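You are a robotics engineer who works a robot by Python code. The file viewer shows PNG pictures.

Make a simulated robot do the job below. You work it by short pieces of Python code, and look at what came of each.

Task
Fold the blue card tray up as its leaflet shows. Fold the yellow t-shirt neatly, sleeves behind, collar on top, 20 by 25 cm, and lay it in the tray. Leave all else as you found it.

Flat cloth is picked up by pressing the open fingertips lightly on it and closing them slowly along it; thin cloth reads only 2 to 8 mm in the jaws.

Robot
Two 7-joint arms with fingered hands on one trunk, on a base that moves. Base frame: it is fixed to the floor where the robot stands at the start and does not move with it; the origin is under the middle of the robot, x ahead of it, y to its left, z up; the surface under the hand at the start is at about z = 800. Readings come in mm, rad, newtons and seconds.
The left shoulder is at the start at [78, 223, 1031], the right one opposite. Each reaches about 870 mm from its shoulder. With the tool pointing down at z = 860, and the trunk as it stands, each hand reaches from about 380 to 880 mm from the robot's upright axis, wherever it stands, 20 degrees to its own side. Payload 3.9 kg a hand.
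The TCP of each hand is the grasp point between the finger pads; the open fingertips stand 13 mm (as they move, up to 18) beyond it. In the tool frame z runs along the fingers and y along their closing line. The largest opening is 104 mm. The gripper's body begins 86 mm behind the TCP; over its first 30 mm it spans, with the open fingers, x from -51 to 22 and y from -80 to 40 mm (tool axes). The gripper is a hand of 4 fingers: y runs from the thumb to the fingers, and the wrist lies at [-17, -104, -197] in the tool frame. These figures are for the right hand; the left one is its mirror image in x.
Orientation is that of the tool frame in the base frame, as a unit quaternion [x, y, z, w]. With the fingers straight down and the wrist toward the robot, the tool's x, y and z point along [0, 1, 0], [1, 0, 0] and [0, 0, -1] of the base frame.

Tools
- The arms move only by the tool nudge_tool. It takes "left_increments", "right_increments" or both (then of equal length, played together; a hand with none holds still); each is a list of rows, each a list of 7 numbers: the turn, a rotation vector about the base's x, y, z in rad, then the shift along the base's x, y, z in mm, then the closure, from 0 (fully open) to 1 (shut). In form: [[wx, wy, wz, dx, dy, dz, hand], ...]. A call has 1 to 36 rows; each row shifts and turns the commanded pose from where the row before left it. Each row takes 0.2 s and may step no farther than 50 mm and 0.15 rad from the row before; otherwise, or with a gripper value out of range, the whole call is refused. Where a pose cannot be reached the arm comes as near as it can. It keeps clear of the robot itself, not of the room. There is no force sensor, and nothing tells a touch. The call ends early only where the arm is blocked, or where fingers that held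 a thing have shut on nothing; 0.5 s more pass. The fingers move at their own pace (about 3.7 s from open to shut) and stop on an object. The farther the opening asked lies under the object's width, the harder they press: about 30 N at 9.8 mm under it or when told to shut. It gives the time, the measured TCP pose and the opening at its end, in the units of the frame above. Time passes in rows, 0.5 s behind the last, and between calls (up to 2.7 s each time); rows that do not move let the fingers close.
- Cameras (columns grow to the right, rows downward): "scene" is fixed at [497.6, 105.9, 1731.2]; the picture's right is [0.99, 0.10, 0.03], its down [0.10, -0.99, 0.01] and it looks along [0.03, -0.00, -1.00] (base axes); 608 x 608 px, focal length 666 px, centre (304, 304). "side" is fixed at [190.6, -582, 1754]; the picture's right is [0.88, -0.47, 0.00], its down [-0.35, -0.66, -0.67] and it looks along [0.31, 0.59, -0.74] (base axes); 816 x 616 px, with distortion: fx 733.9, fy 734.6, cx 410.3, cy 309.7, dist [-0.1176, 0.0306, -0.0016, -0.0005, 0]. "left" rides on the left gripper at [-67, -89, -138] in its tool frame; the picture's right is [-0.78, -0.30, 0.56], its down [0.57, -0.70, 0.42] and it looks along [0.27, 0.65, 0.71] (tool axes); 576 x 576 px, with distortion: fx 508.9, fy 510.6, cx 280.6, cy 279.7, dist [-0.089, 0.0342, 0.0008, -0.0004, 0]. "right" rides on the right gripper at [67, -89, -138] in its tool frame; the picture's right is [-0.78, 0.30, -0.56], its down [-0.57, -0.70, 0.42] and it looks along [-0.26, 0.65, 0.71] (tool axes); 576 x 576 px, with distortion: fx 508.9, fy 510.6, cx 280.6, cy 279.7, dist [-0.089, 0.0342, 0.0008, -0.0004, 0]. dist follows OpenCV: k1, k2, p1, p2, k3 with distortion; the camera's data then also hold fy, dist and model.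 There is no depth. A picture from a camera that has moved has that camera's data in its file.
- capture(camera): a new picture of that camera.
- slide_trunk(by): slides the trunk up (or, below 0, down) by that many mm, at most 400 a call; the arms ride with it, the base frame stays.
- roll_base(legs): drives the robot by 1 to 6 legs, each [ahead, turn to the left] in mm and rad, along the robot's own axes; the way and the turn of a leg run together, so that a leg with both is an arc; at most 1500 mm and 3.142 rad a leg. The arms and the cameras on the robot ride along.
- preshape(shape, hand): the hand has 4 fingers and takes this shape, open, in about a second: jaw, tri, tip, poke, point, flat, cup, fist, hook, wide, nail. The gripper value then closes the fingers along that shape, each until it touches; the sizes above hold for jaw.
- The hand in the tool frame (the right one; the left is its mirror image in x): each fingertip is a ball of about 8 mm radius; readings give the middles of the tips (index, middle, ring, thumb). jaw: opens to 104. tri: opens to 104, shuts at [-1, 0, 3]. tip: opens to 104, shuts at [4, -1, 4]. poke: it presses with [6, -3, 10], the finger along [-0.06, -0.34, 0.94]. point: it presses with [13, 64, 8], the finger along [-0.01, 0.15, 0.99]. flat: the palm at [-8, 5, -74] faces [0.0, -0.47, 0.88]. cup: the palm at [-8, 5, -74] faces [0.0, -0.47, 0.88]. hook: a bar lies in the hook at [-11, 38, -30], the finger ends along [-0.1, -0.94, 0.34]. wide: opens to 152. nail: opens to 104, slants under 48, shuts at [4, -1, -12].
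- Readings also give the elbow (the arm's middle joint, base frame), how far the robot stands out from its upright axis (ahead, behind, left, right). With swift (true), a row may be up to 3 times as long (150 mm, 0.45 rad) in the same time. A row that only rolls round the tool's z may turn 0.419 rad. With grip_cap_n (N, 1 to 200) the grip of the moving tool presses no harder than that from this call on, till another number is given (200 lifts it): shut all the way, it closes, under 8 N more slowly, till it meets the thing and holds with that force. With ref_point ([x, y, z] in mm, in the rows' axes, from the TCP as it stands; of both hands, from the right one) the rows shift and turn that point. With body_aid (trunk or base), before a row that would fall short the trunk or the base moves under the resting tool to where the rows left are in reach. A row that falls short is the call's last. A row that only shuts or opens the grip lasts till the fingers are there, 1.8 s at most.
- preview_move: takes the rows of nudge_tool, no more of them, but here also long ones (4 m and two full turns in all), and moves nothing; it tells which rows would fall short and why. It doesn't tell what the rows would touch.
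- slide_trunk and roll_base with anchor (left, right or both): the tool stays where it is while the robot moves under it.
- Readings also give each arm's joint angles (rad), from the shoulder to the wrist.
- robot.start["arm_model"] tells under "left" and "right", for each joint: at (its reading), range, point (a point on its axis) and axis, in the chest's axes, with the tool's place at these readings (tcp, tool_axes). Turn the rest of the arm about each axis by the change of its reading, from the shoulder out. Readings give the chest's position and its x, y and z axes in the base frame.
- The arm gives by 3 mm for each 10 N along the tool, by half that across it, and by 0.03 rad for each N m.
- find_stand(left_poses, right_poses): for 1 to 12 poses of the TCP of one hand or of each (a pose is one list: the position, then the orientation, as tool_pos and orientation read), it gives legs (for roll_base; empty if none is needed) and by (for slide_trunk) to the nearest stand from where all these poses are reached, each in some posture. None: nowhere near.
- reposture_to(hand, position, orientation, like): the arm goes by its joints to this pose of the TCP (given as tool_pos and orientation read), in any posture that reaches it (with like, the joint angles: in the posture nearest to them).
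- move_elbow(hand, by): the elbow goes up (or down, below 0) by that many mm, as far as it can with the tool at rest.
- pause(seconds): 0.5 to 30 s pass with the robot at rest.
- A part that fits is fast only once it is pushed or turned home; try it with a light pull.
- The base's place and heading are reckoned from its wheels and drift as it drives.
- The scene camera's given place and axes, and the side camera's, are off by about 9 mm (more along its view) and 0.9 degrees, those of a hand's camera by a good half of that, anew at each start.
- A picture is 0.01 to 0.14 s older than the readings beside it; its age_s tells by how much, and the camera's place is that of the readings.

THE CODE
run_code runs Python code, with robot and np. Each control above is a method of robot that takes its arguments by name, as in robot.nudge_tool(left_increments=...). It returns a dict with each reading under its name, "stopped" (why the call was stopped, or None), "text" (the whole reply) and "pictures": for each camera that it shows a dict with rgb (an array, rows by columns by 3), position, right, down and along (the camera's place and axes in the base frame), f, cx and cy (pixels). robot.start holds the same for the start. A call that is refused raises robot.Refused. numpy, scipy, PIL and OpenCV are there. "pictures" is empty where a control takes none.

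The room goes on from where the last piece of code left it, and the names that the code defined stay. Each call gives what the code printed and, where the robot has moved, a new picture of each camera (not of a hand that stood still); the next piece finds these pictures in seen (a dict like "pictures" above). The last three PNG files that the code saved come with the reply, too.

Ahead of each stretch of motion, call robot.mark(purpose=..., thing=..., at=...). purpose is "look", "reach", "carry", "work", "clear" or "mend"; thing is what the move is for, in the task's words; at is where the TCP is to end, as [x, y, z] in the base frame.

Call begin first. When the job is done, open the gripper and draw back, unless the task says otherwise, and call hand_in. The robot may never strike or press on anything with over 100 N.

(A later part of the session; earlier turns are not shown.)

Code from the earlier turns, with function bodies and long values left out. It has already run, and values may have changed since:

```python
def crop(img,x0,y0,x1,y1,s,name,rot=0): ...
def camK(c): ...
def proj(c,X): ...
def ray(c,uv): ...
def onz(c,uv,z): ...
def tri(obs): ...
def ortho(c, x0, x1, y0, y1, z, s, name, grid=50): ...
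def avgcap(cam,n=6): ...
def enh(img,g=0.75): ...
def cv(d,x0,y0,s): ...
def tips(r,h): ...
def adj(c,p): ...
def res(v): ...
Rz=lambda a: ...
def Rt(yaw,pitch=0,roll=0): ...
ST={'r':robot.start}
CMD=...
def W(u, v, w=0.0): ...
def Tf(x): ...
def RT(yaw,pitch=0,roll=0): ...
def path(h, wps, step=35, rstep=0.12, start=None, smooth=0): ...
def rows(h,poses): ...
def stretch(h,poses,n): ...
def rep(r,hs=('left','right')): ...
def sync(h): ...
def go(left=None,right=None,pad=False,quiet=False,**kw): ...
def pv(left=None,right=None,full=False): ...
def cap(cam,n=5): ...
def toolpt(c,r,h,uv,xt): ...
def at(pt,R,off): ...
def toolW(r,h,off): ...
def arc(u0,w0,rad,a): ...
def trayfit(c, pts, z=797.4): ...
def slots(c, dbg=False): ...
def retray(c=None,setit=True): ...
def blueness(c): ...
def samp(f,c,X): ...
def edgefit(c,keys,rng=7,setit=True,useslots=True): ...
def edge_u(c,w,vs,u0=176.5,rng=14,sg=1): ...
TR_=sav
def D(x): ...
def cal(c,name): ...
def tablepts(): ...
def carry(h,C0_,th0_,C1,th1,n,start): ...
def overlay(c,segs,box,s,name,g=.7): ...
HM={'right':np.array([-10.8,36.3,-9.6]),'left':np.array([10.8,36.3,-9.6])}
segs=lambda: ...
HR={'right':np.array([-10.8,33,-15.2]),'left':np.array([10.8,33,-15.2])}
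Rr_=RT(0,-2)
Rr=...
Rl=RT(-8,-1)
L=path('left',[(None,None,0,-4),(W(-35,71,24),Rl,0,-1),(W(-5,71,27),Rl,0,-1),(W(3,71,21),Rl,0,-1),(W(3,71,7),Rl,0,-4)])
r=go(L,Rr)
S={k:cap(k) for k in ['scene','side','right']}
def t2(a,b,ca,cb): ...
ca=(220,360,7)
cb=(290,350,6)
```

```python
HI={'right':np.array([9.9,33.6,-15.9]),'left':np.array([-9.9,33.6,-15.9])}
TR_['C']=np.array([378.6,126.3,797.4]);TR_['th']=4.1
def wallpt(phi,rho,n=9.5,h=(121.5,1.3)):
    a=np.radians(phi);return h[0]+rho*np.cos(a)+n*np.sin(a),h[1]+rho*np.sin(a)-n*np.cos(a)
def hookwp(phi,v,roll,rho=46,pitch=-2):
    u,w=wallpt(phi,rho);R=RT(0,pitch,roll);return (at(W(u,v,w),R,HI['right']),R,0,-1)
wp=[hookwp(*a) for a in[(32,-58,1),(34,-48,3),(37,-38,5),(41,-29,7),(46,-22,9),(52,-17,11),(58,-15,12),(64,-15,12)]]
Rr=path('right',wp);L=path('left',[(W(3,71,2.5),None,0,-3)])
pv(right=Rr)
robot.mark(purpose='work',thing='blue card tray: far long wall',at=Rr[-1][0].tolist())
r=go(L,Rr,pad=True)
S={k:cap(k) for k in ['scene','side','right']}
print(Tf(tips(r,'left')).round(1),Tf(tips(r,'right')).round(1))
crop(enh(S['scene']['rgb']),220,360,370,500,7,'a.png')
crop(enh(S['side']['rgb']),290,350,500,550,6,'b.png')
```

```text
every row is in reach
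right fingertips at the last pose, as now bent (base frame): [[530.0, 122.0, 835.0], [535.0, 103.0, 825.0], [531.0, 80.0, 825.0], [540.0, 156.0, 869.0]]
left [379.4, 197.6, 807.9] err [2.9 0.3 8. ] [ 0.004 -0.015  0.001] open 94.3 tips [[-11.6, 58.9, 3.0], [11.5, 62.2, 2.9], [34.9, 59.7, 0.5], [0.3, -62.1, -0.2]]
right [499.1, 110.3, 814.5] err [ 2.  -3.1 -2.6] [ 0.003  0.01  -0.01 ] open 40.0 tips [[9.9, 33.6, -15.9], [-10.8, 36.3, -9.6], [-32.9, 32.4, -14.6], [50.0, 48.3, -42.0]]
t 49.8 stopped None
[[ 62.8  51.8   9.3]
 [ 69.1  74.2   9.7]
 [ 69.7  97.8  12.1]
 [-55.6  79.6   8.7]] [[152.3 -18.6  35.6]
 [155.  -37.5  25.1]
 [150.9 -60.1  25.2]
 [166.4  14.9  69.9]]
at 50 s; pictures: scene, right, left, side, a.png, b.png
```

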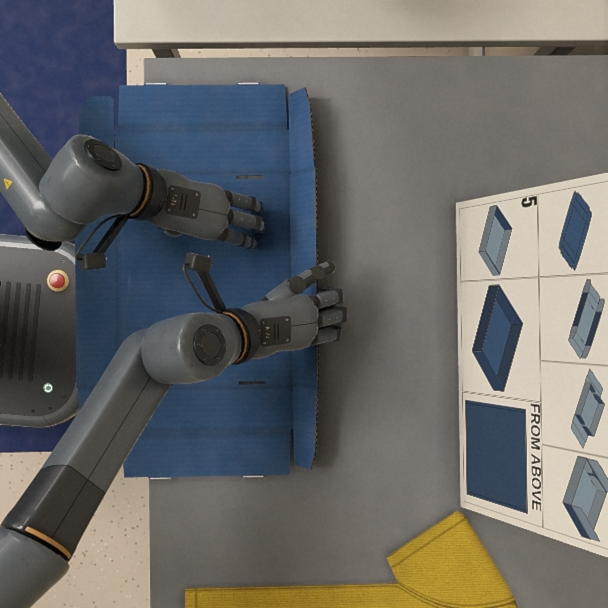

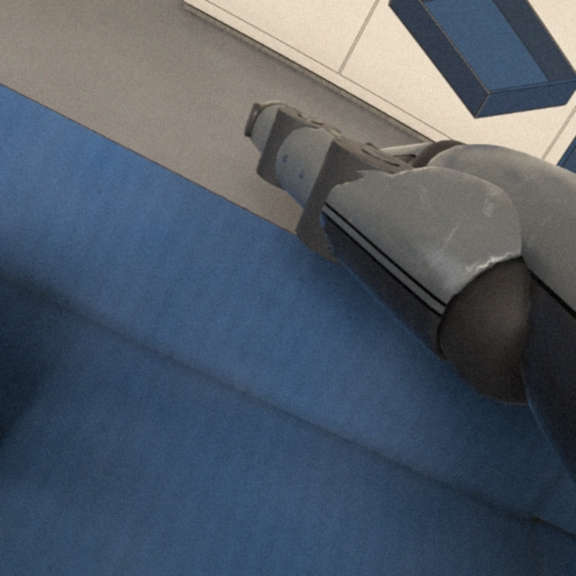

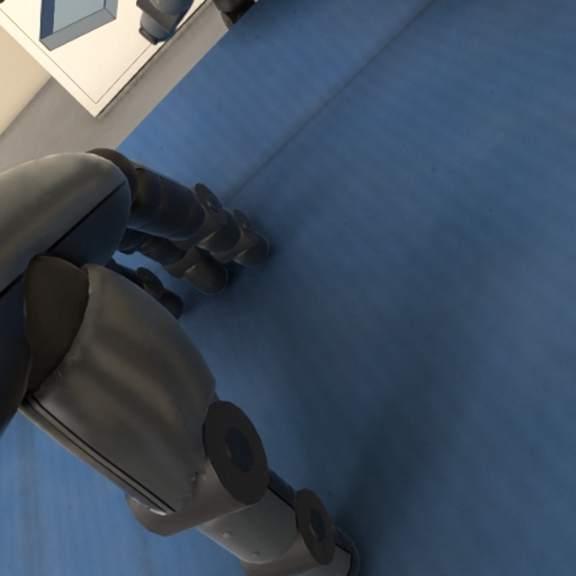

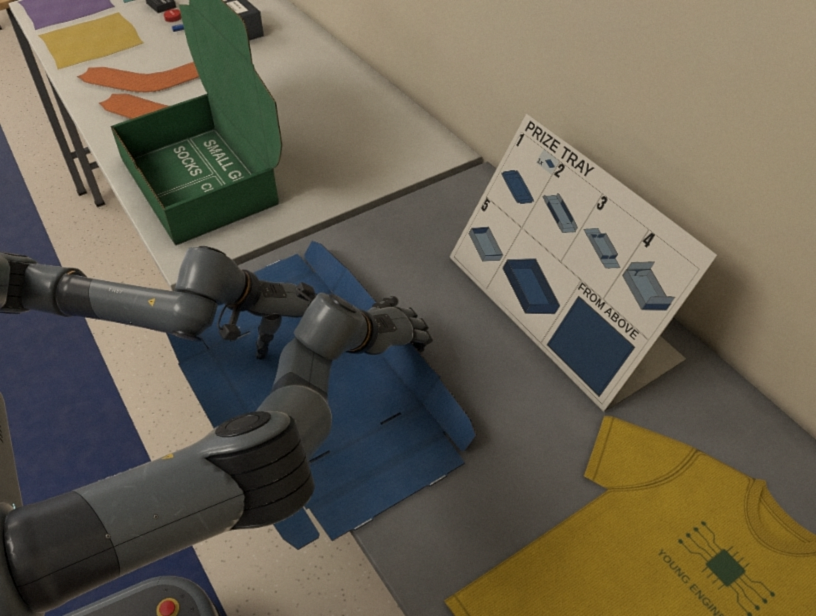

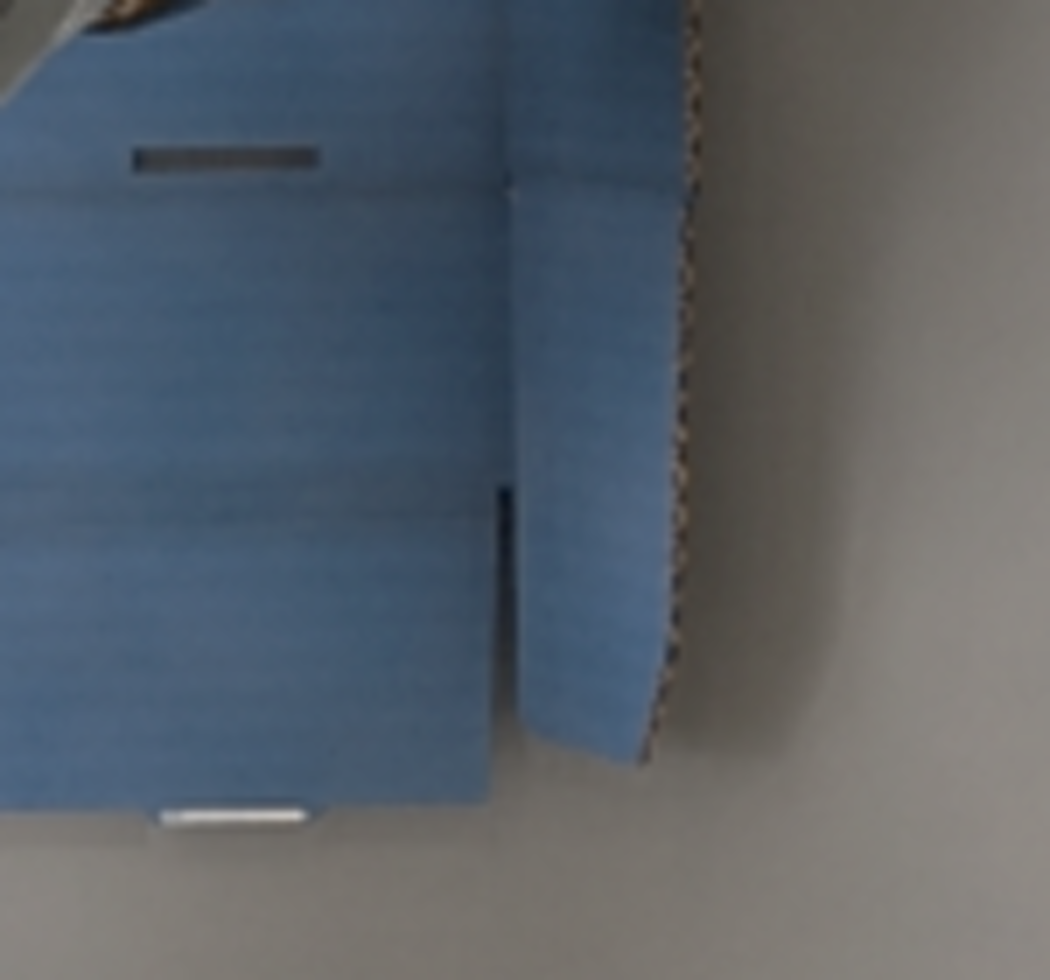

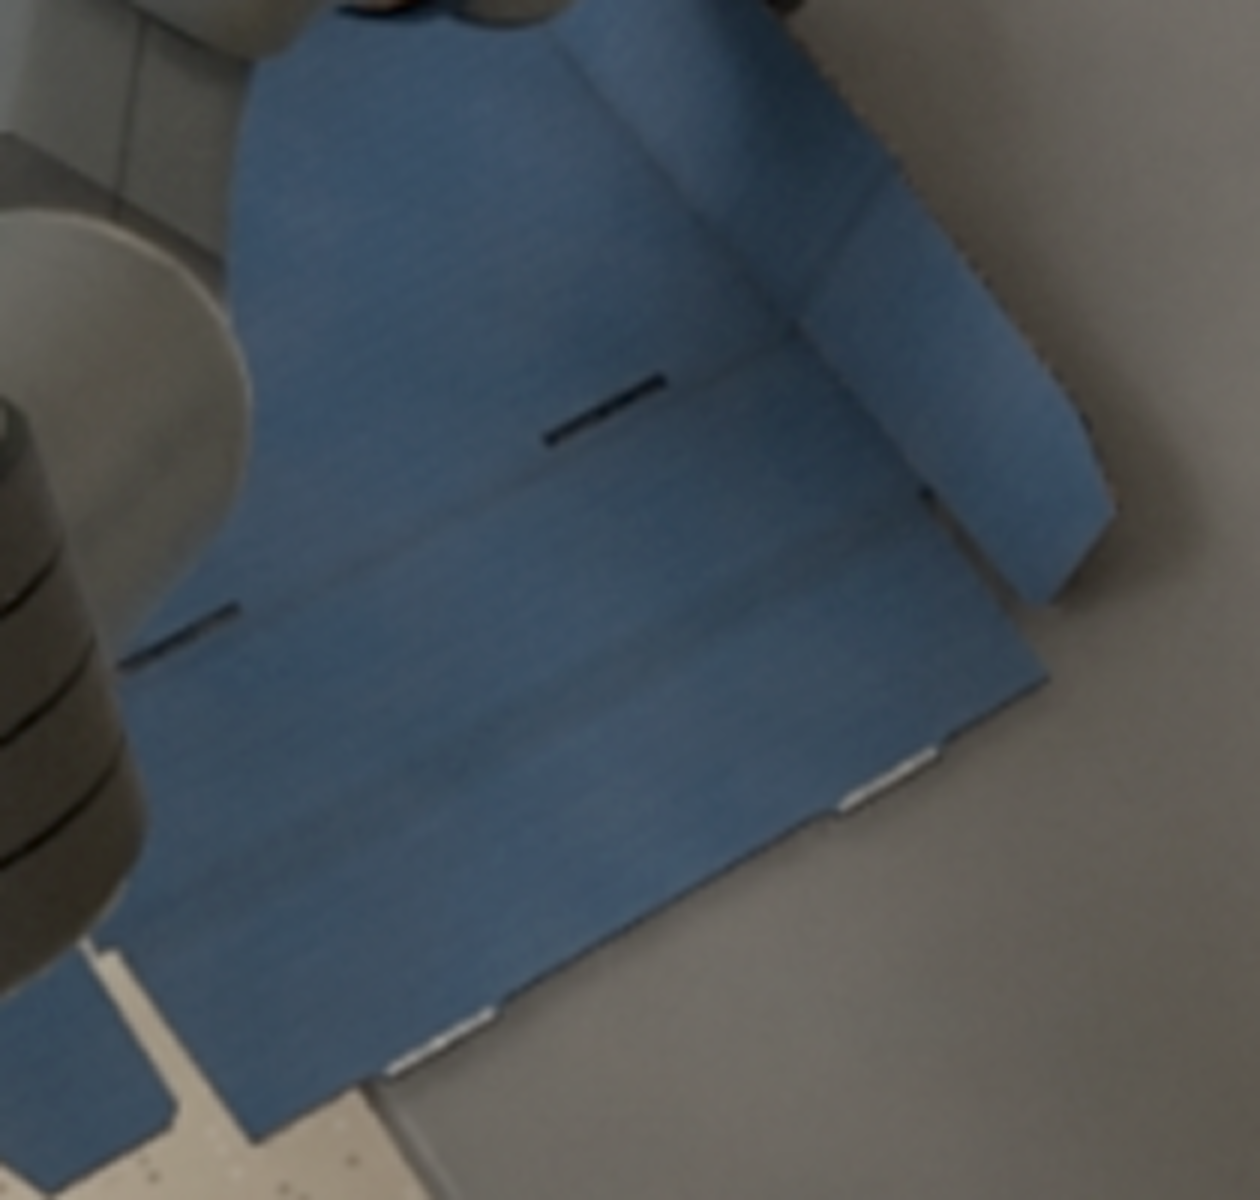

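```python
edgefit(S['scene'],['near','L','R','Ls','Rs'])
wp=[hookwp(p,-18,12) for p in(74,86,98,110,120,126)]
Rr=path('right',wp)
robot.mark(purpose='work',thing='blue card tray: far long wall',at=Rr[-1][0].tolist())
r=go(right=Rr);rep(r,['left'])
S={k:cap(k) for k in ['scene','side']}
edgefit(S['scene'],['near','L','R','Ls','Rs'])
print(Tf(tips(r,'left')).round(1),Tf(tips(r,'right')).round(1))
def wallseg(phi,sg=1,v0=-146,v1=146):
    a=np.radians(phi);return [W(sg*(121.5+55.5*np.cos(a)),v,55.5*np.sin(a)) for v in(v0,v1)]
overlay(S['scene'],[wallseg(p,1,-146,-120) for p in(90,100,110,120,130)]+[wallseg(p,1,120,146) for p in(90,100,110,120,130)],(200,70,380,500),3,'a.png')
```

```text
tray [378.9 128.9 797.4] 4.83 d [0.5 2.6] 0.73 {np.str_('R'): (28, -0.5), np.str_('L'): (21, -1.1), np.str_('Ls'): (5, -2.2), np.str_('near'): (36, -0.1), np.str_('s'): (20, -0.2), np.str_('Rs'): (2, -1.4)}
right [454.0, 108.3, 825.9] err [ 4.1 -2.1  3.2] [ 0.001 -0.003 -0.004] open 39.6 tips [[10.2, 33.2, -16.7], [-10.8, 36.3, -9.6], [-33.2, 34.5, -15.1], [50.0, 48.3, -42.0]]
t 51.8 stopped None
left [378.5, 196.6, 808.9] err [ 2.  -0.7  9. ] [ 0.003 -0.011 -0.007] open 92.3 tips [[-11.6, 58.9, 3.0], [11.4, 58.2, 4.0], [34.9, 59.7, 0.5], [-1.1, -56.6, 2.3]]
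t 51.8 stopped None
tray [373.9 129.9 797.4] 3.52 d [-4.9  1.4] -1.31 {np.str_('Ls'): (9, -0.2), np.str_('s'): (20, 0.1), np.str_('R'): (27, -0.5), np.str_('L'): (27, -1.2)}
[[ 65.7  47.1  10.1]
 [ 68.   70.    9.2]
 [ 72.4  93.1  12.8]
 [-47.5  72.6   7.6]] [[111.  -19.4  48.2]
 [114.9 -38.4  37. ]
 [113.5 -61.4  37.7]
 [124.2  14.5  81.8]]
at 52 s; pictures: scene, right, side, a.png
```

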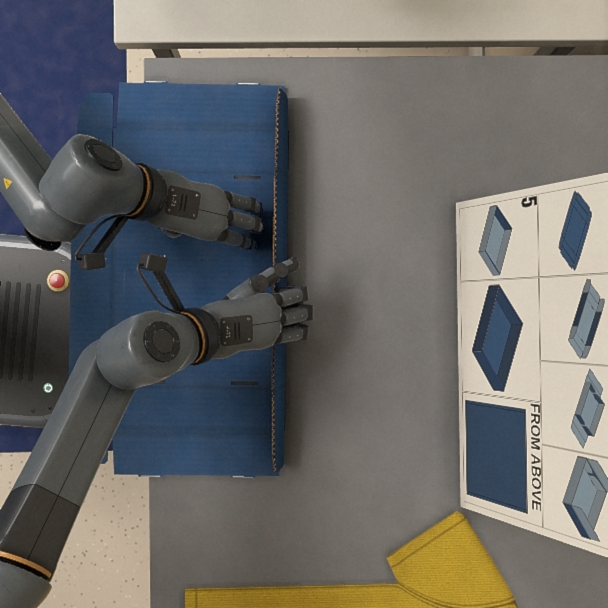

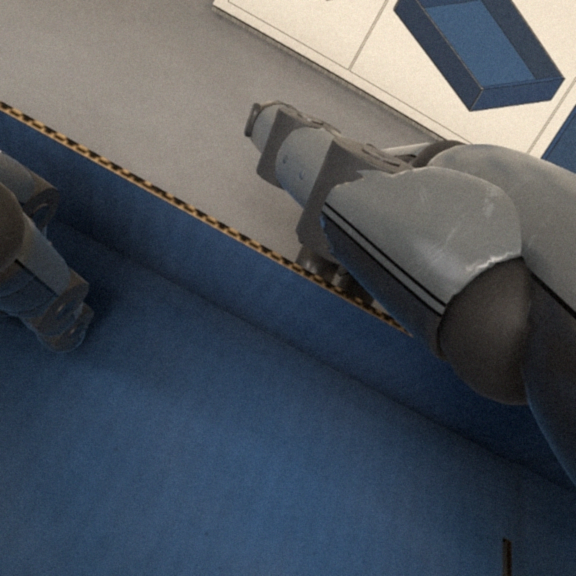

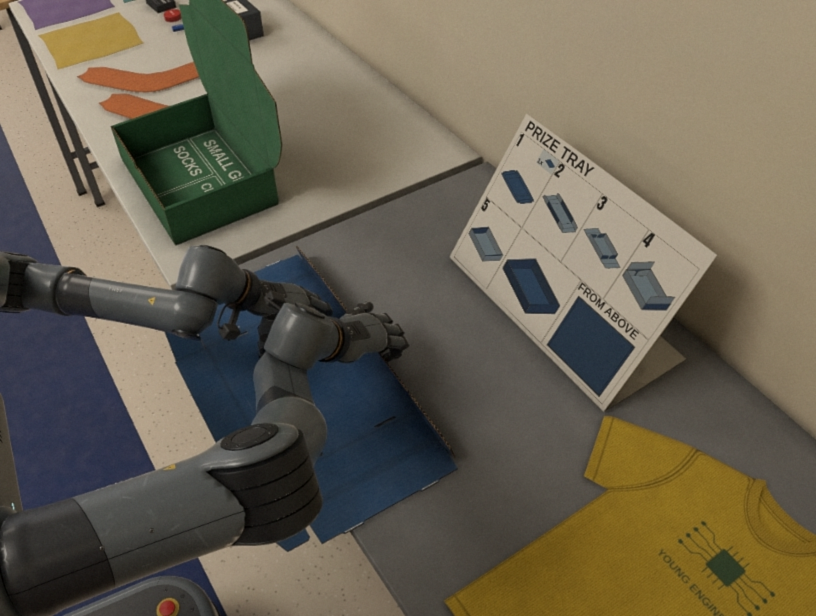

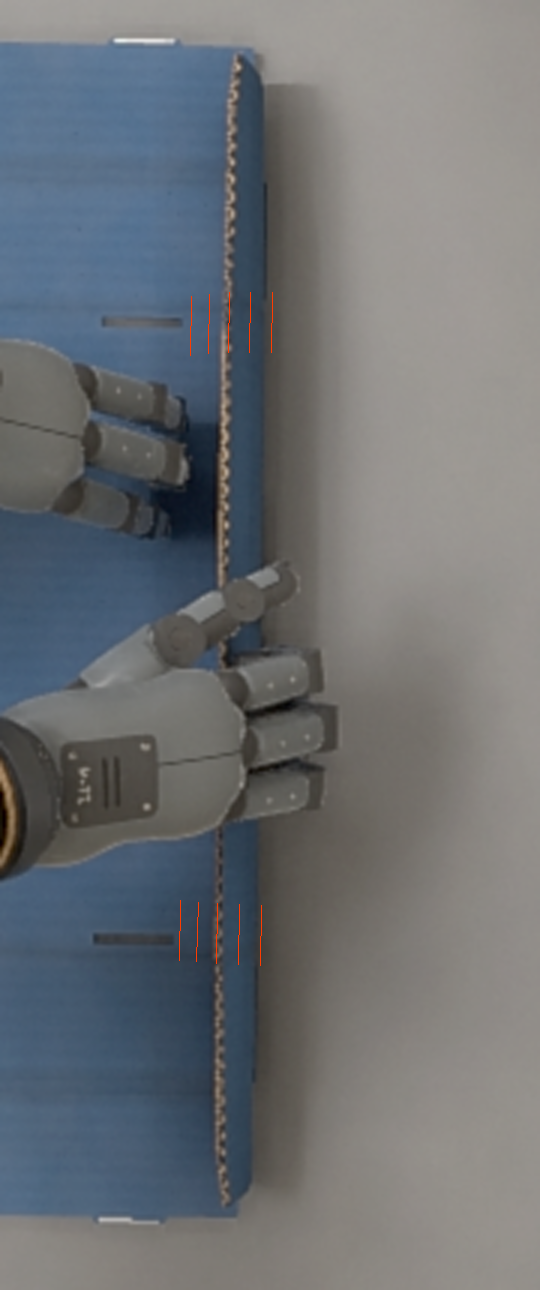

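```python
Rr=path('right',[(CMD['right'][0]+Rz(np.radians(TR_['th']))@[36,0,4],None,0,-3)])
robot.mark(purpose='clear',thing='blue card tray: far long wall',at=Rr[-1][0].tolist())
r=go(right=Rr);rep(r,['left'])
S={k:cap(k) for k in ['scene','side']}
edgefit(S['scene'],['near','L','R','Ls','Rs'])
def wallang(c,sg,vs):
    im=c['rgb'].astype(np.float32);f=(im[...,0]-im[...,2]);ph=np.arange(50,140,.5)
    sc=[]
    for p in ph:
        a=np.radians(p);X=np.array([W(sg*(121.5+55.5*np.cos(a)),v,55.5*np.sin(a)) for v in vs]);sc.append(samp(f,c,X).mean())
    sc=np.array(sc);from scipy.ndimage import gaussian_filter1d as gf
    d=gf(sc,2)-gf(sc,8);return ph[np.argmax(d)],round(float(d.max()),1)
print(wallang(S['scene'],1,np.arange(60,145,2)),wallang(S['scene'],1,np.arange(-145,-90,2)))
overlay(S['scene'],[wallseg(p,1,-146,-120) for p in(80,90,100,110)]+[wallseg(p,1,120,146) for p in(80,90,100,110)],(200,70,380,500),3,'a.png')
```

```text
right [484.8, 112.3, 827.2] err [-1.  -0.3  0.5] [0.006 0.005 0.001] open 39.4 tips [[10.2, 32.6, -15.1], [-10.8, 36.3, -9.6], [-32.0, 28.1, -15.4], [50.0, 48.3, -42.0]]
t 53.2 stopped None
left [377.6, 196.7, 808.9] err [ 1.1 -0.6  9. ] [ 0.    -0.005 -0.007] open 92.2 tips [[-11.6, 58.9, 3.0], [10.9, 59.5, 3.8], [34.9, 59.7, 0.5], [0.3, -56.8, 2.0]]
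t 53.2 stopped None
tray [371.3 129.9 797.4] 3.56 d [-2.5  0.2] 0.04 {np.str_('R'): (29, -0.3), np.str_('L'): (27, -1.0), np.str_('Ls'): (3, 0.3), np.str_('near'): (38, -0.2), np.str_('s'): (20, 0.1), np.str_('Rs'): (7, -0.4)}
(np.float64(69.5), 19.5) (np.float64(69.0), 11.4)
at 53 s; pictures: scene, right, side, a.png
```

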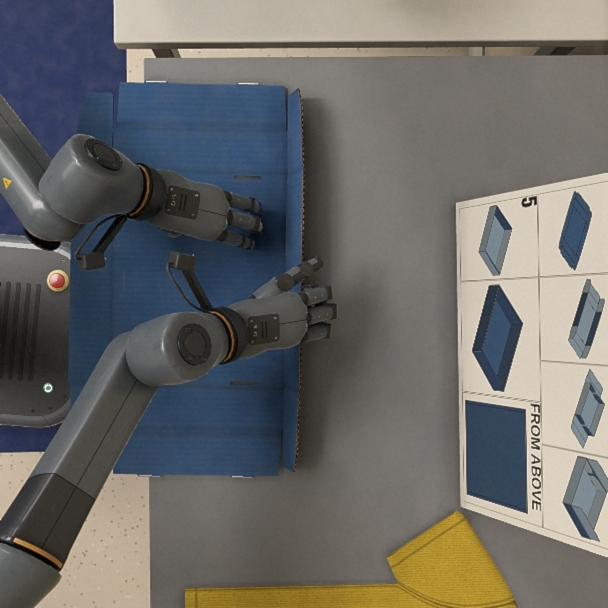

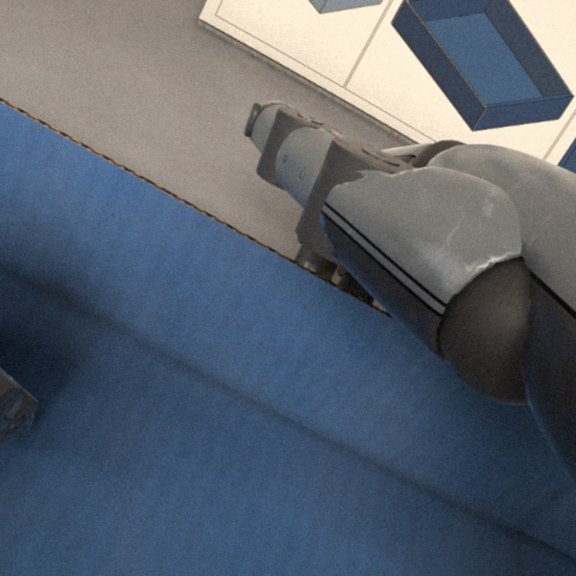

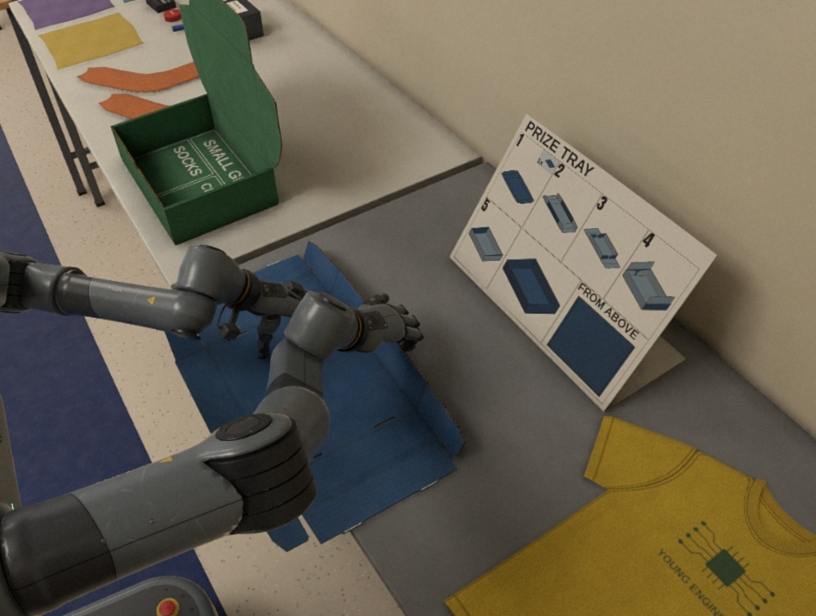

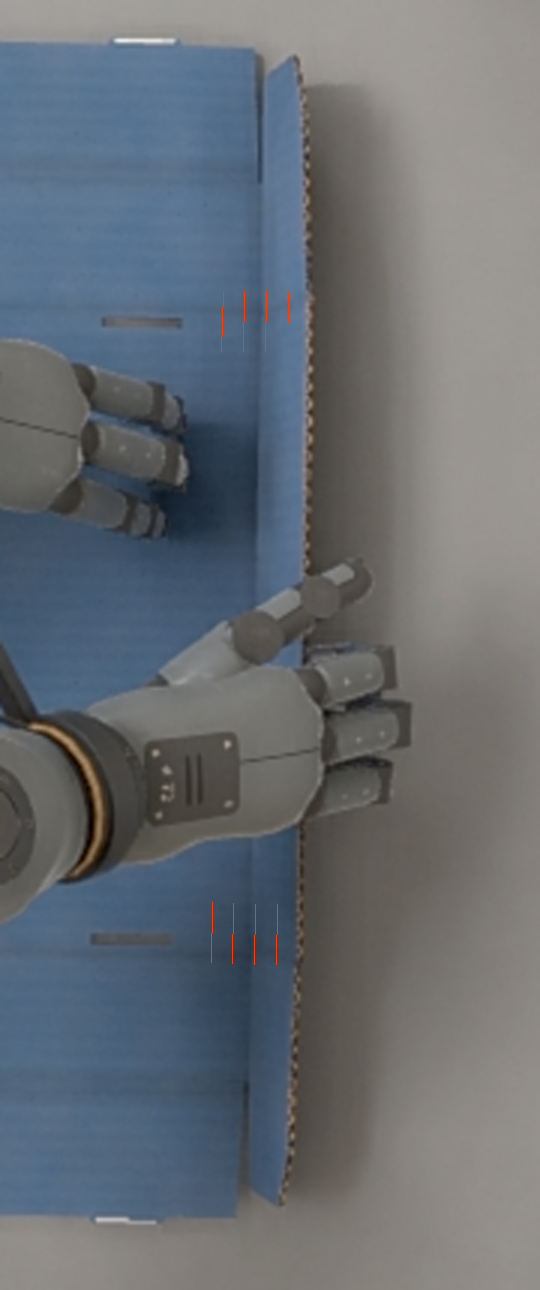

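```python
HMR={'right':np.array([-22,34.5,-12.]),'left':np.array([22,34.5,-12.])}
def hookwp2(phi,v,roll,rho=45,pitch=-2,n=6.5):
    u,w=wallpt(phi,rho,n);R=RT(0,pitch,roll);return (at(W(u,v,w),R,HMR['right']),R,0,-1)
print(Tf(CMD['left'][0]))
pl=Tf(CMD['left'][0])
L=path('left',[(W(pl[0],pl[1],14),None,0,-2),(W(pl[0]-18,pl[1],15),None,0,-1),(W(pl[0]-19,pl[1],2.5),None,0,-3)])
Rr=path('right',[(None,None,0,-5)]+[hookwp2(p,-48,12) for p in(76,88,102,115,126,136,143,147)]+[(None,None,0,-3)])
pv(L+[L[-1]]*10,Rr)
robot.mark(purpose='work',thing='blue card tray: far long wall',at=Rr[-1][0].tolist())
r=go(L,Rr,pad=True)
S={k:cap(k) for k in ['scene','side']}
edgefit(S['scene'],['near','L','R','Ls','Rs'])
print(Tf(tips(r,'left')).round(1),Tf(tips(r,'right')).round(1))
def wallang(c,sg,vs,lo=40,hi=170):
    im=c['rgb'].astype(np.float32);f=(im[...,0]-im[...,2]);ph=np.arange(lo,hi,.5)
    sc=[]
    for p in ph:
        a=np.radians(p);X=np.array([W(sg*(121.5+55.5*np.cos(a)),v,55.5*np.sin(a)) for v in vs]);sc.append(samp(f,c,X).mean())
    sc=np.array(sc);from scipy.ndimage import gaussian_filter1d as gf
    d=gf(sc,2)-gf(sc,8);return float(ph[np.argmax(d)]),round(float(d.max()),1)
print(wallang(S['scene'],1,np.arange(115,150,1)),wallang(S['scene'],1,np.arange(-150,-110,1)))
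```

```text
[ 9.37102815 66.94242024  2.5       ]
every row is in reach
left fingertips at the last pose, as now bent (base frame): [[416.0, 181.0, 797.0], [419.0, 203.0, 796.0], [420.0, 228.0, 799.0], [301.0, 199.0, 797.0]]
right fingertips at the last pose, as now bent (base frame): [[459.0, 117.0, 838.0], [463.0, 98.0, 828.0], [460.0, 76.0, 828.0], [470.0, 152.0, 872.0]]
left [357.3, 195.7, 808.4] err [-0.3 -0.5  8.5] [ 0.003 -0.011 -0.003] open 91.3 tips [[-11.6, 58.9, 3.0], [11.4, 59.6, 3.7], [34.9, 59.7, 0.5], [-0.2, -59.9, 0.5]]
right [427.0, 108.3, 823.7] err [ 1.2 -1.   3.4] [-0.004 -0.007  0.007] open 40.0 tips [[10.2, 33.6, -16.0], [-10.8, 36.3, -9.6], [-33.3, 31.7, -15.3], [50.0, 48.3, -42.0]]
t 59.1 stopped None
tray [371.3 131.  797.4] 3.18 d [0.  1.1] -0.39 {np.str_('R'): (26, -0.6), np.str_('L'): (25, -0.6)}
[[ 46.8  46.8   9.6]
 [ 50.3  69.5   9. ]
 [ 53.1  92.8  12.3]
 [-69.8  72.4   8.8]] [[ 87.1 -18.6  45.4]
 [ 90.5 -37.8  35. ]
 [ 86.2 -61.   35.8]
 [100.   15.3  79.6]]
(101.0, 6.2) (101.0, 5.4)
at 59 s; pictures: scene, right, left, side
```

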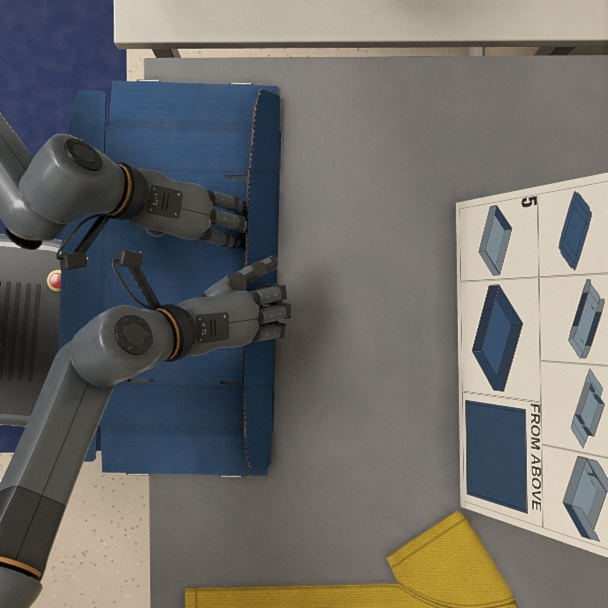

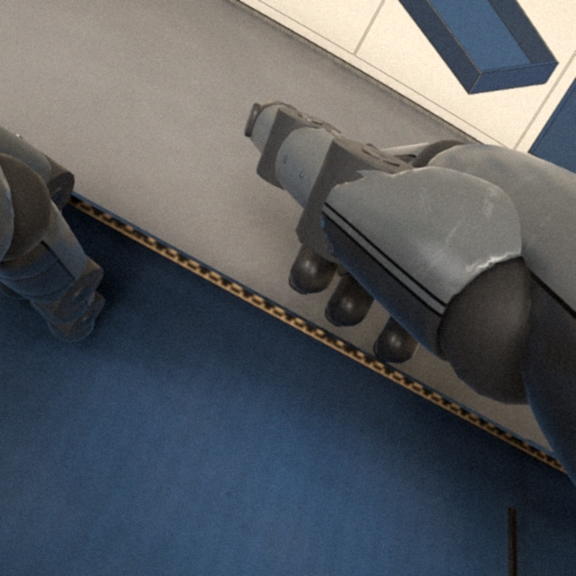

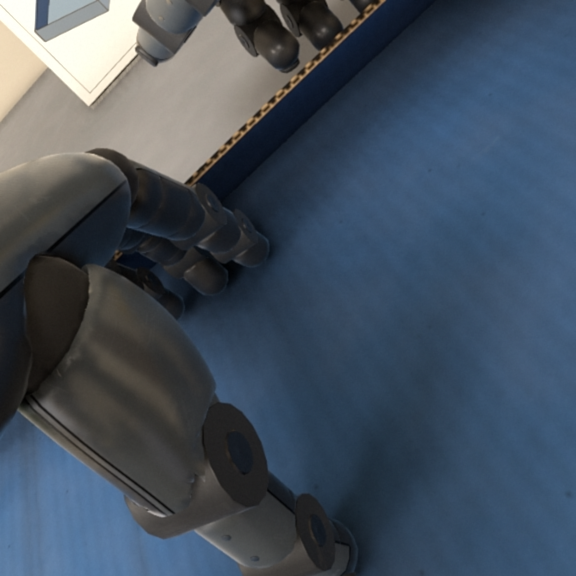

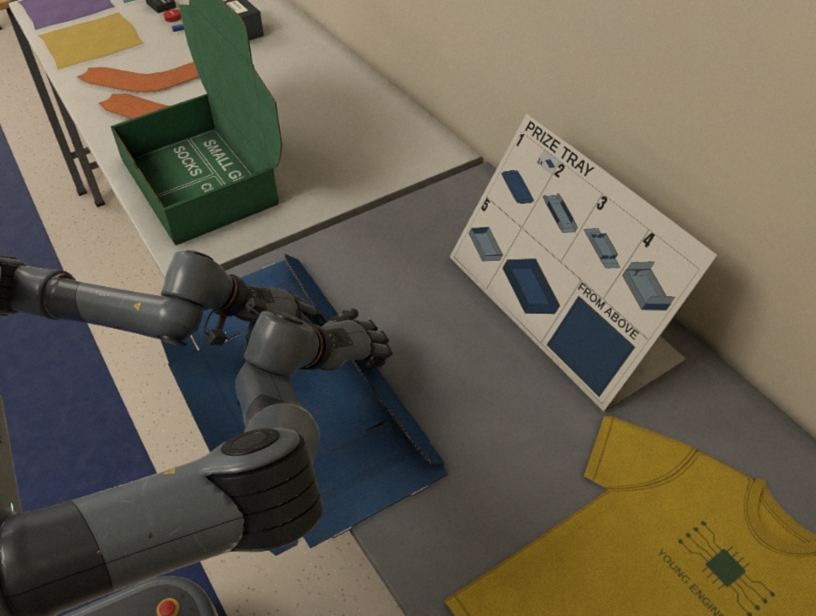

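```python
TR_['C']=W(-11,0)
edgefit(S['scene'],['near','L','R','Ls','Rs'],rng=8);edgefit(S['scene'],['near','L','R','Ls','Rs'])
print(wallang(S['scene'],1,np.arange(115,150,1),110),wallang(S['scene'],1,np.arange(-150,-110,1),110))
print(Tf(tips(r,'left')).round(1),Tf(tips(r,'right')).round(1))
overlay(S['scene'],segs()+[wallseg(p,1,-146,-120) for p in(120,130,140)]+[wallseg(p,1,120,146) for p in(120,130,140)],(40,70,330,500),3,'a.png')
TE=D([[278.4,373.5,796],[303.5,98,796],[336,-259,796]]);print(Tf(TE).round(1))
```

```text
tray [359.1 130.3 797.4] 2.8 d [-1.2 -0. ] -0.38 {np.str_('R'): (29, -0.4), np.str_('L'): (26, -0.8), np.str_('Ls'): (9, -0.9), np.str_('near'): (22, -0.5), np.str_('Rs'): (14, -2.2)}
tray [359.5 130.3 797.4] 2.8 d [0.4 0. ] -0.0 {np.str_('R'): (29, -0.5), np.str_('L'): (26, -0.7), np.str_('Ls'): (9, -0.3), np.str_('near'): (25, -0.6), np.str_('Rs'): (14, -1.6)}
(142.0, 11.3) (140.0, 3.0)
[[ 58.3  47.2   9.6]
 [ 61.6  69.9   9. ]
 [ 64.3  93.3  12.3]
 [-58.5  72.    8.8]] [[ 99.1 -17.9  45.4]
 [102.6 -37.1  35. ]
 [ 98.4 -60.4  35.8]
 [111.6  16.   79.6]]
[[ -68.5  244.3   -1.4]
 [ -57.8  -32.1   -1.4]
 [ -43.9 -390.3   -1.4]]
at 59 s; pictures: a.png
```

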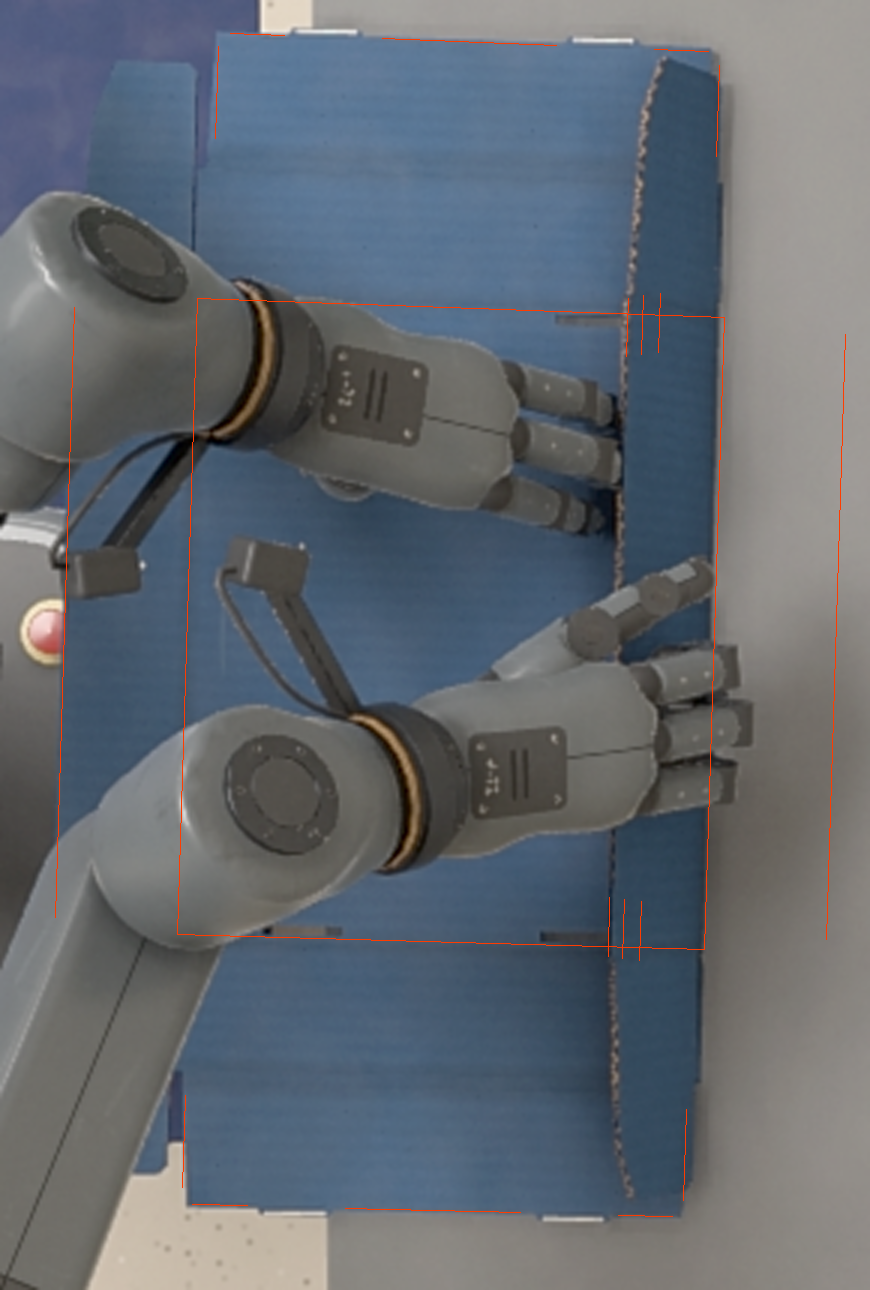

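```python
Rr=path('right',[hookwp2(p,-50,10,n=10) for p in(125,105,86)]+[(at(W(146,-55,72),RT(0,0,6),HMR['right']),RT(0,0,6),0,-1),(at(W(135,-60,95),RT(4,0,3),HMR['right']),RT(4,0,3),0,-1)])
robot.mark(purpose='clear',thing='blue card tray: far long wall',at=Rr[-1][0].tolist())
r=go(right=Rr);rep(r,['left'])
S={k:cap(k) for k in ['scene','side']}
edgefit(S['scene'],['near','L','R','Ls','Rs'])
print(wallang(S['scene'],1,np.arange(60,150,1)),wallang(S['scene'],1,np.arange(-150,-120,1)))
```

```text
right [459.8, 95.3, 880.8] err [-0.5 -0.1 -0.8] [ 0.007  0.    -0.005] open 40.0 tips [[10.2, 33.6, -16.0], [-10.8, 36.3, -9.6], [-33.3, 31.7, -15.3], [50.0, 48.3, -42.0]]
t 61.6 stopped None
left [357.6, 195.8, 808.6] err [ 0.  -0.4  8.7] [ 0.003 -0.008 -0.004] open 91.4 tips [[-11.6, 58.9, 3.0], [11.4, 59.6, 3.7], [34.9, 59.7, 0.5], [0.4, -58.7, 0.7]]
t 61.6 stopped None
tray [358.7 130.2 797.4] 3.08 d [-0.8 -0.1] 0.28 {np.str_('R'): (29, -0.6), np.str_('L'): (26, -0.6), np.str_('Ls'): (5, 0.5), np.str_('near'): (24, -0.2), np.str_('s'): (20, -0.1), np.str_('Rs'): (9, 1.0)}
(68.5, 18.6) (68.5, 11.2)
at 62 s; pictures: scene, right, side
```

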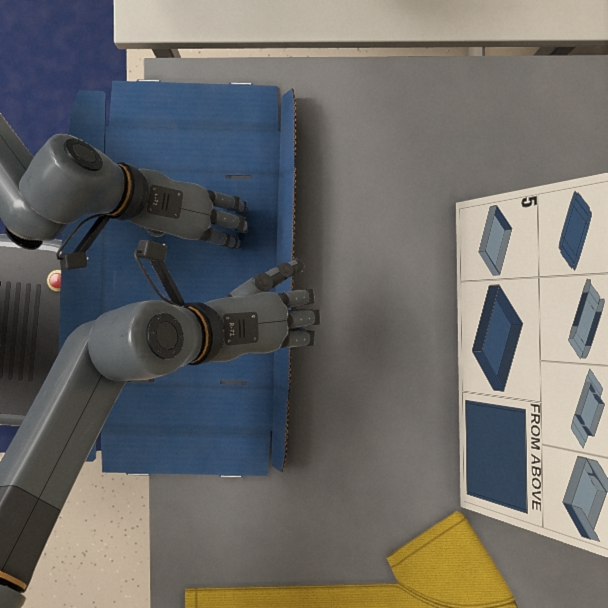

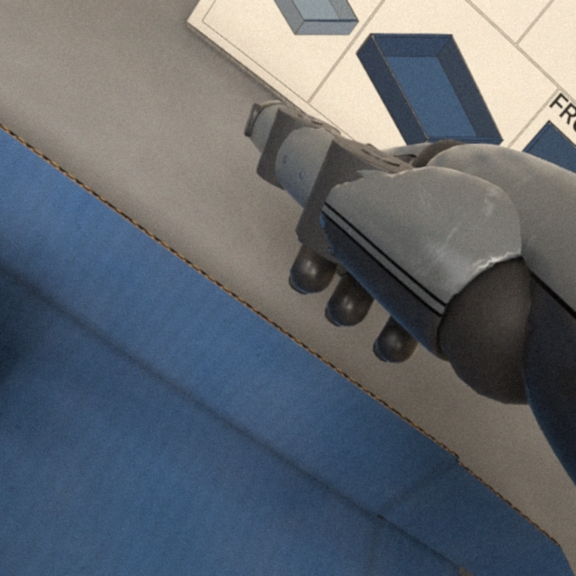

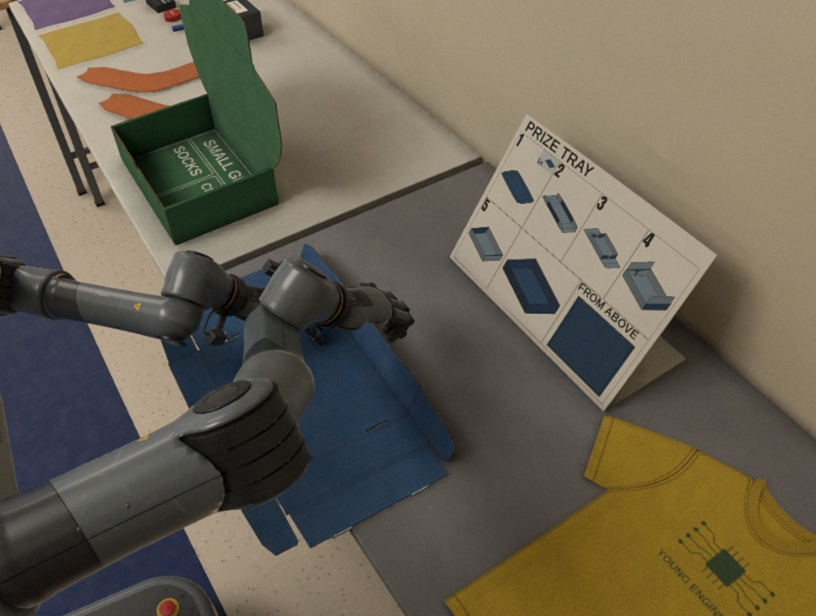

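```python
sync('right')
NT={'right':np.array([1,-27.5,-13.]),'left':np.array([-1,-27.5,-13.])}
Rn=RT(32,-32)
def nearwp(phi,v=-25,rho=47,n=10.5,R=None):
    R=Rn if R is None else R
    u,w=wallpt(phi,rho,n);return (at(W(-u,v,w),R,NT['right']),R,1-42/104,-1)
cn=1-42/104
app=[(W(20,-110,105),RT(15,-8),cn,-3),(W(-110,-100,85),RT(28,-22),cn,-3),(at(W(-197,-45,35),Rn,NT['right']),Rn,cn,-3),(at(W(-197,-35,-14),Rn,NT['right']),Rn,cn,-3),(at(W(-168,-25,-14),Rn,NT['right']),Rn,cn,-2)]
Rr=path('right',app+[nearwp(p) for p in(5,20,35,50,65,78)])
pv(right=Rr)
print(Tf(at(W(-197,-35,-14),Rn,NT['right'])+Rn@[10,26,-12.6]))
print(ST['r']['right_elbow'],ST['r']['left_elbow'])
```

```text
every row is in reach
right fingertips at the last pose, as now bent (base frame): [[255.0, 134.0, 877.0], [272.0, 120.0, 874.0], [279.0, 98.0, 875.0], [231.0, 166.0, 907.0]]
[-163.11308639   -3.21250063   14.0114614 ]
[216.1, -229.0, 1224.0] [-32.1, 416.9, 952.2]
at 64 s; pictures: scene, side
```

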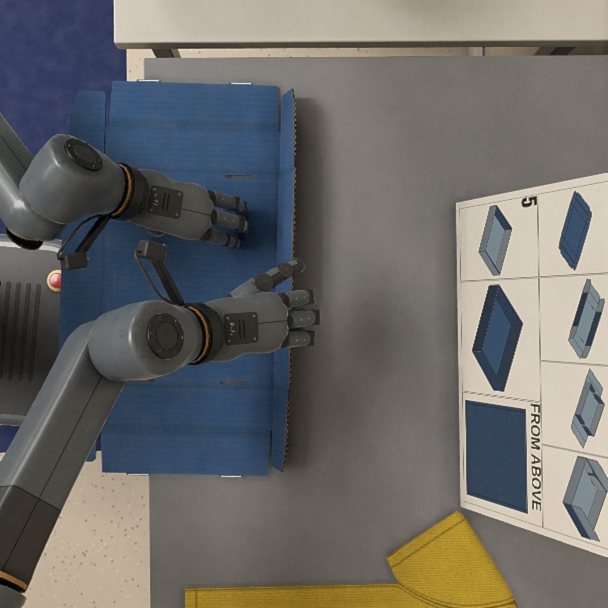

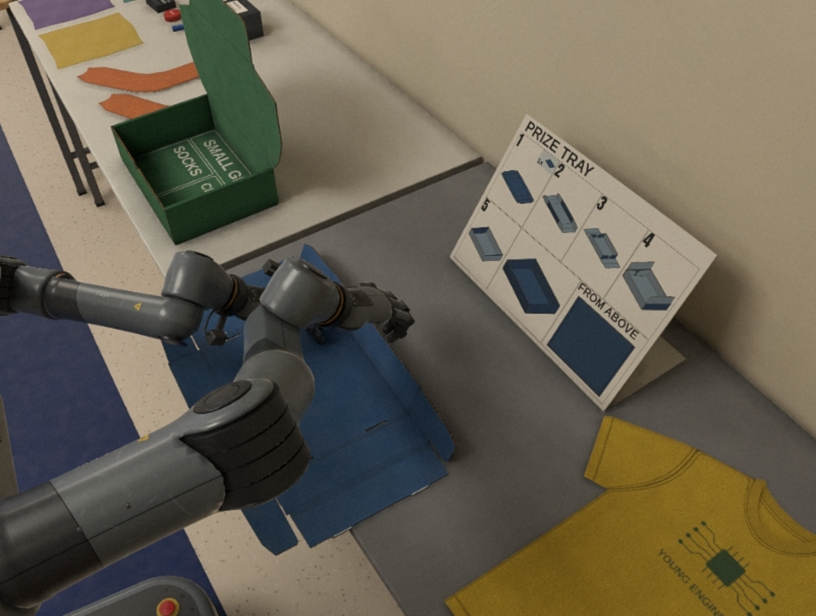

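```python
robot.mark(purpose='reach',thing='blue card tray: near long wall',at=at(W(-195,-50,-14),Rn,NT['right']).tolist())
r=robot.preshape(shape='nail',hand='right');ST['r']=r
CMD['right'][2]=cn
app=[(W(30,-105,105),RT(15,-8),cn,-3),(W(-100,-105,80),RT(28,-22),cn,-3),(at(W(-197,-58,30),Rn,NT['right']),Rn,cn,-3),(at(W(-197,-52,-14),Rn,NT['right']),Rn,cn,-3)]
Rr=path('right',app,smooth=1)
r=go(right=Rr);print(r['right_elbow'],r['right_joint angles'])
S={k:cap(k) for k in ['scene','right']}
edgefit(S['scene'],['near','L','R','Ls','Rs'])
print(Tf(tips(r,'right')).round(1))
for w in(0,2.5): print([x and float(x) for x in edge_u(S['right'],w,[-40,-20,0,30,60],sg=-1)])
```

```text
right [190.8, 84.3, 786.8] err [ 0.8  0.  -0.1] [-0.002 -0.     0.005] open 42.1 tips [[10.0, 27.5, -12.6], [-11.0, -4.3, -46.6], [-30.4, -7.1, -54.2], [0.1, -28.8, -12.6]]
t 68.2 stopped None
[187.9, -302.0, 1071.1] [1.199, 0.546, -2.21, 2.084, -0.606, -1.361, 2.171]
tray [358.8 130.1 797.4] 3.11 d [ 0.1 -0.2] 0.03 {np.str_('R'): (29, -0.4), np.str_('L'): (25, -0.9), np.str_('Ls'): (5, 0.5), np.str_('near'): (19, -0.2), np.str_('s'): (30, -0.1), np.str_('Rs'): (10, 0.5)}
[[-161.5  -19.2   14.6]
 [-188.3  -60.9   26.7]
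 [-183.4  -80.7   31.7]
 [-196.6  -53.1  -15.1]]
[169.8, 169.5, 169.5, 171.2, 169.2]
[176.8, 178.0, 176.8, 177.5, 178.5]
at 68 s; pictures: scene, right, side
```

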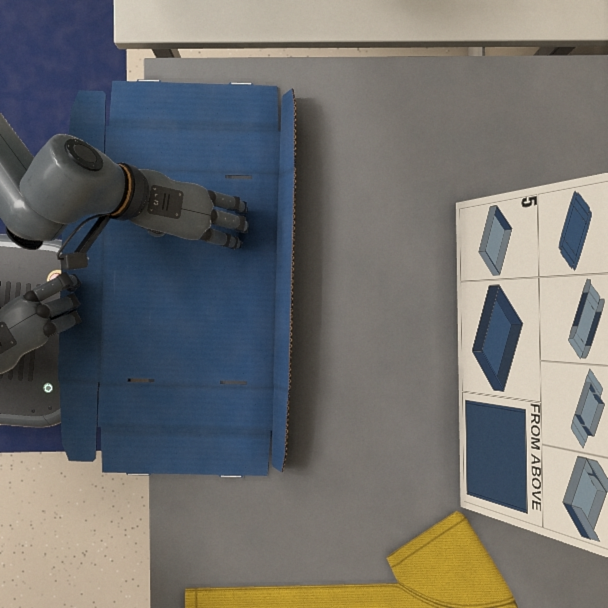

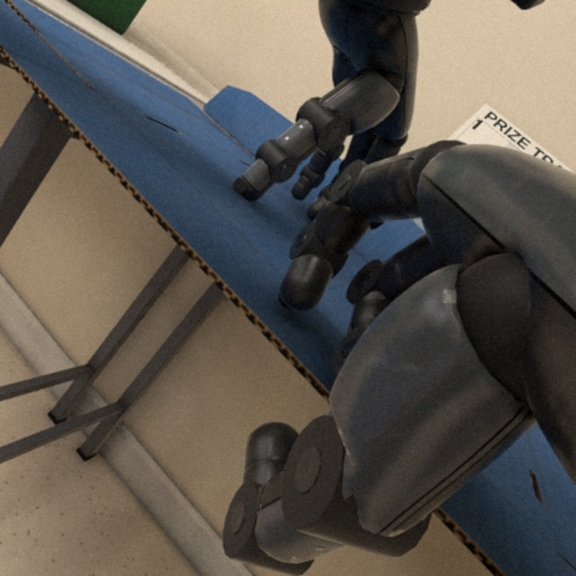

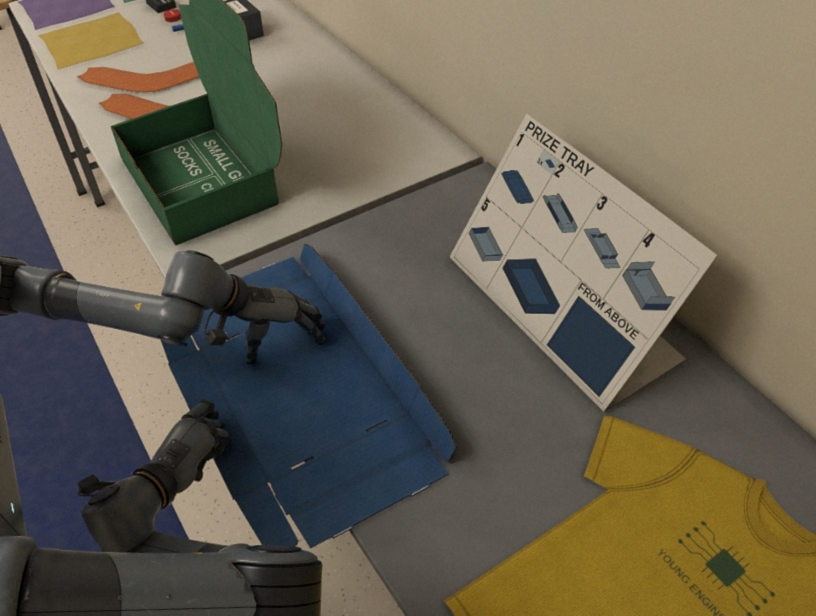

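```python
wp=[(at(W(-182,-50,-14),Rn,NT['right']),Rn,cn,-1),(at(W(-168,-48,-13),Rn,NT['right']),Rn,cn,-1)]
for p,pt in[(3,-32),(14,-31),(26,-29),(38,-27),(50,-24),(62,-21),(73,-18),(82,-16),(87,-15)]:
    wp.append(nearwp(p,-48,46.5,10,RT(32,pt)))
Rr=path('right',wp)
robot.mark(purpose='work',thing='blue card tray: near long wall',at=Rr[-1][0].tolist())
r=go(right=Rr);rep(r,['left'])
S={k:cap(k) for k in ['scene','side']}
edgefit(S['scene'],['L','R','Ls','Rs'],rng=10);edgefit(S['scene'],['L','R','Ls','Rs'])
print(Tf(tips(r,'right')).round(1))
print(wallang(S['scene'],-1,np.arange(-150,-110,1)),wallang(S['scene'],1,np.arange(-150,-110,1)))
```

```text
right [251.3, 90.5, 837.6] err [-1.4 -0.8 -1.6] [-0.     0.004  0.007] open 41.8 tips [[10.0, 27.5, -12.6], [-11.0, -4.3, -46.6], [-30.4, -7.1, -54.2], [0.9, -28.4, -13.1]]
t 71.0 stopped None
left [360.2, 195.1, 809.7] err [ 2.6 -1.1  9.8] [ 0.002 -0.001  0.003] open 89.1 tips [[-11.6, 58.9, 3.0], [11.4, 58.8, 3.9], [34.9, 59.7, 0.5], [-0.1, -56.1, 1.1]]
t 71.0 stopped None
tray [366.8 131.  797.4] 4.71 d [8.  0.5] 1.6 {np.str_('Ls'): (3, 0.6), np.str_('s'): (10, 0.2), np.str_('R'): (25, -0.9), np.str_('L'): (25, -0.7)}
tray [368.2 131.  797.4] 5.18 d [ 1.4 -0.1] 0.47 {np.str_('R'): (28, -0.5), np.str_('L'): (25, -0.9), np.str_('Ls'): (5, 1.0), np.str_('s'): (30, 0.1), np.str_('Rs'): (7, 0.9)}
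[[-104.9   -9.4   59.4]
 [-128.3  -47.5   84.1]
 [-122.5  -66.6   90.7]
 [-147.1  -44.6   45.6]]
(68.5, 7.3) (69.5, 17.6)
at 71 s; pictures: scene, right, left, side
```

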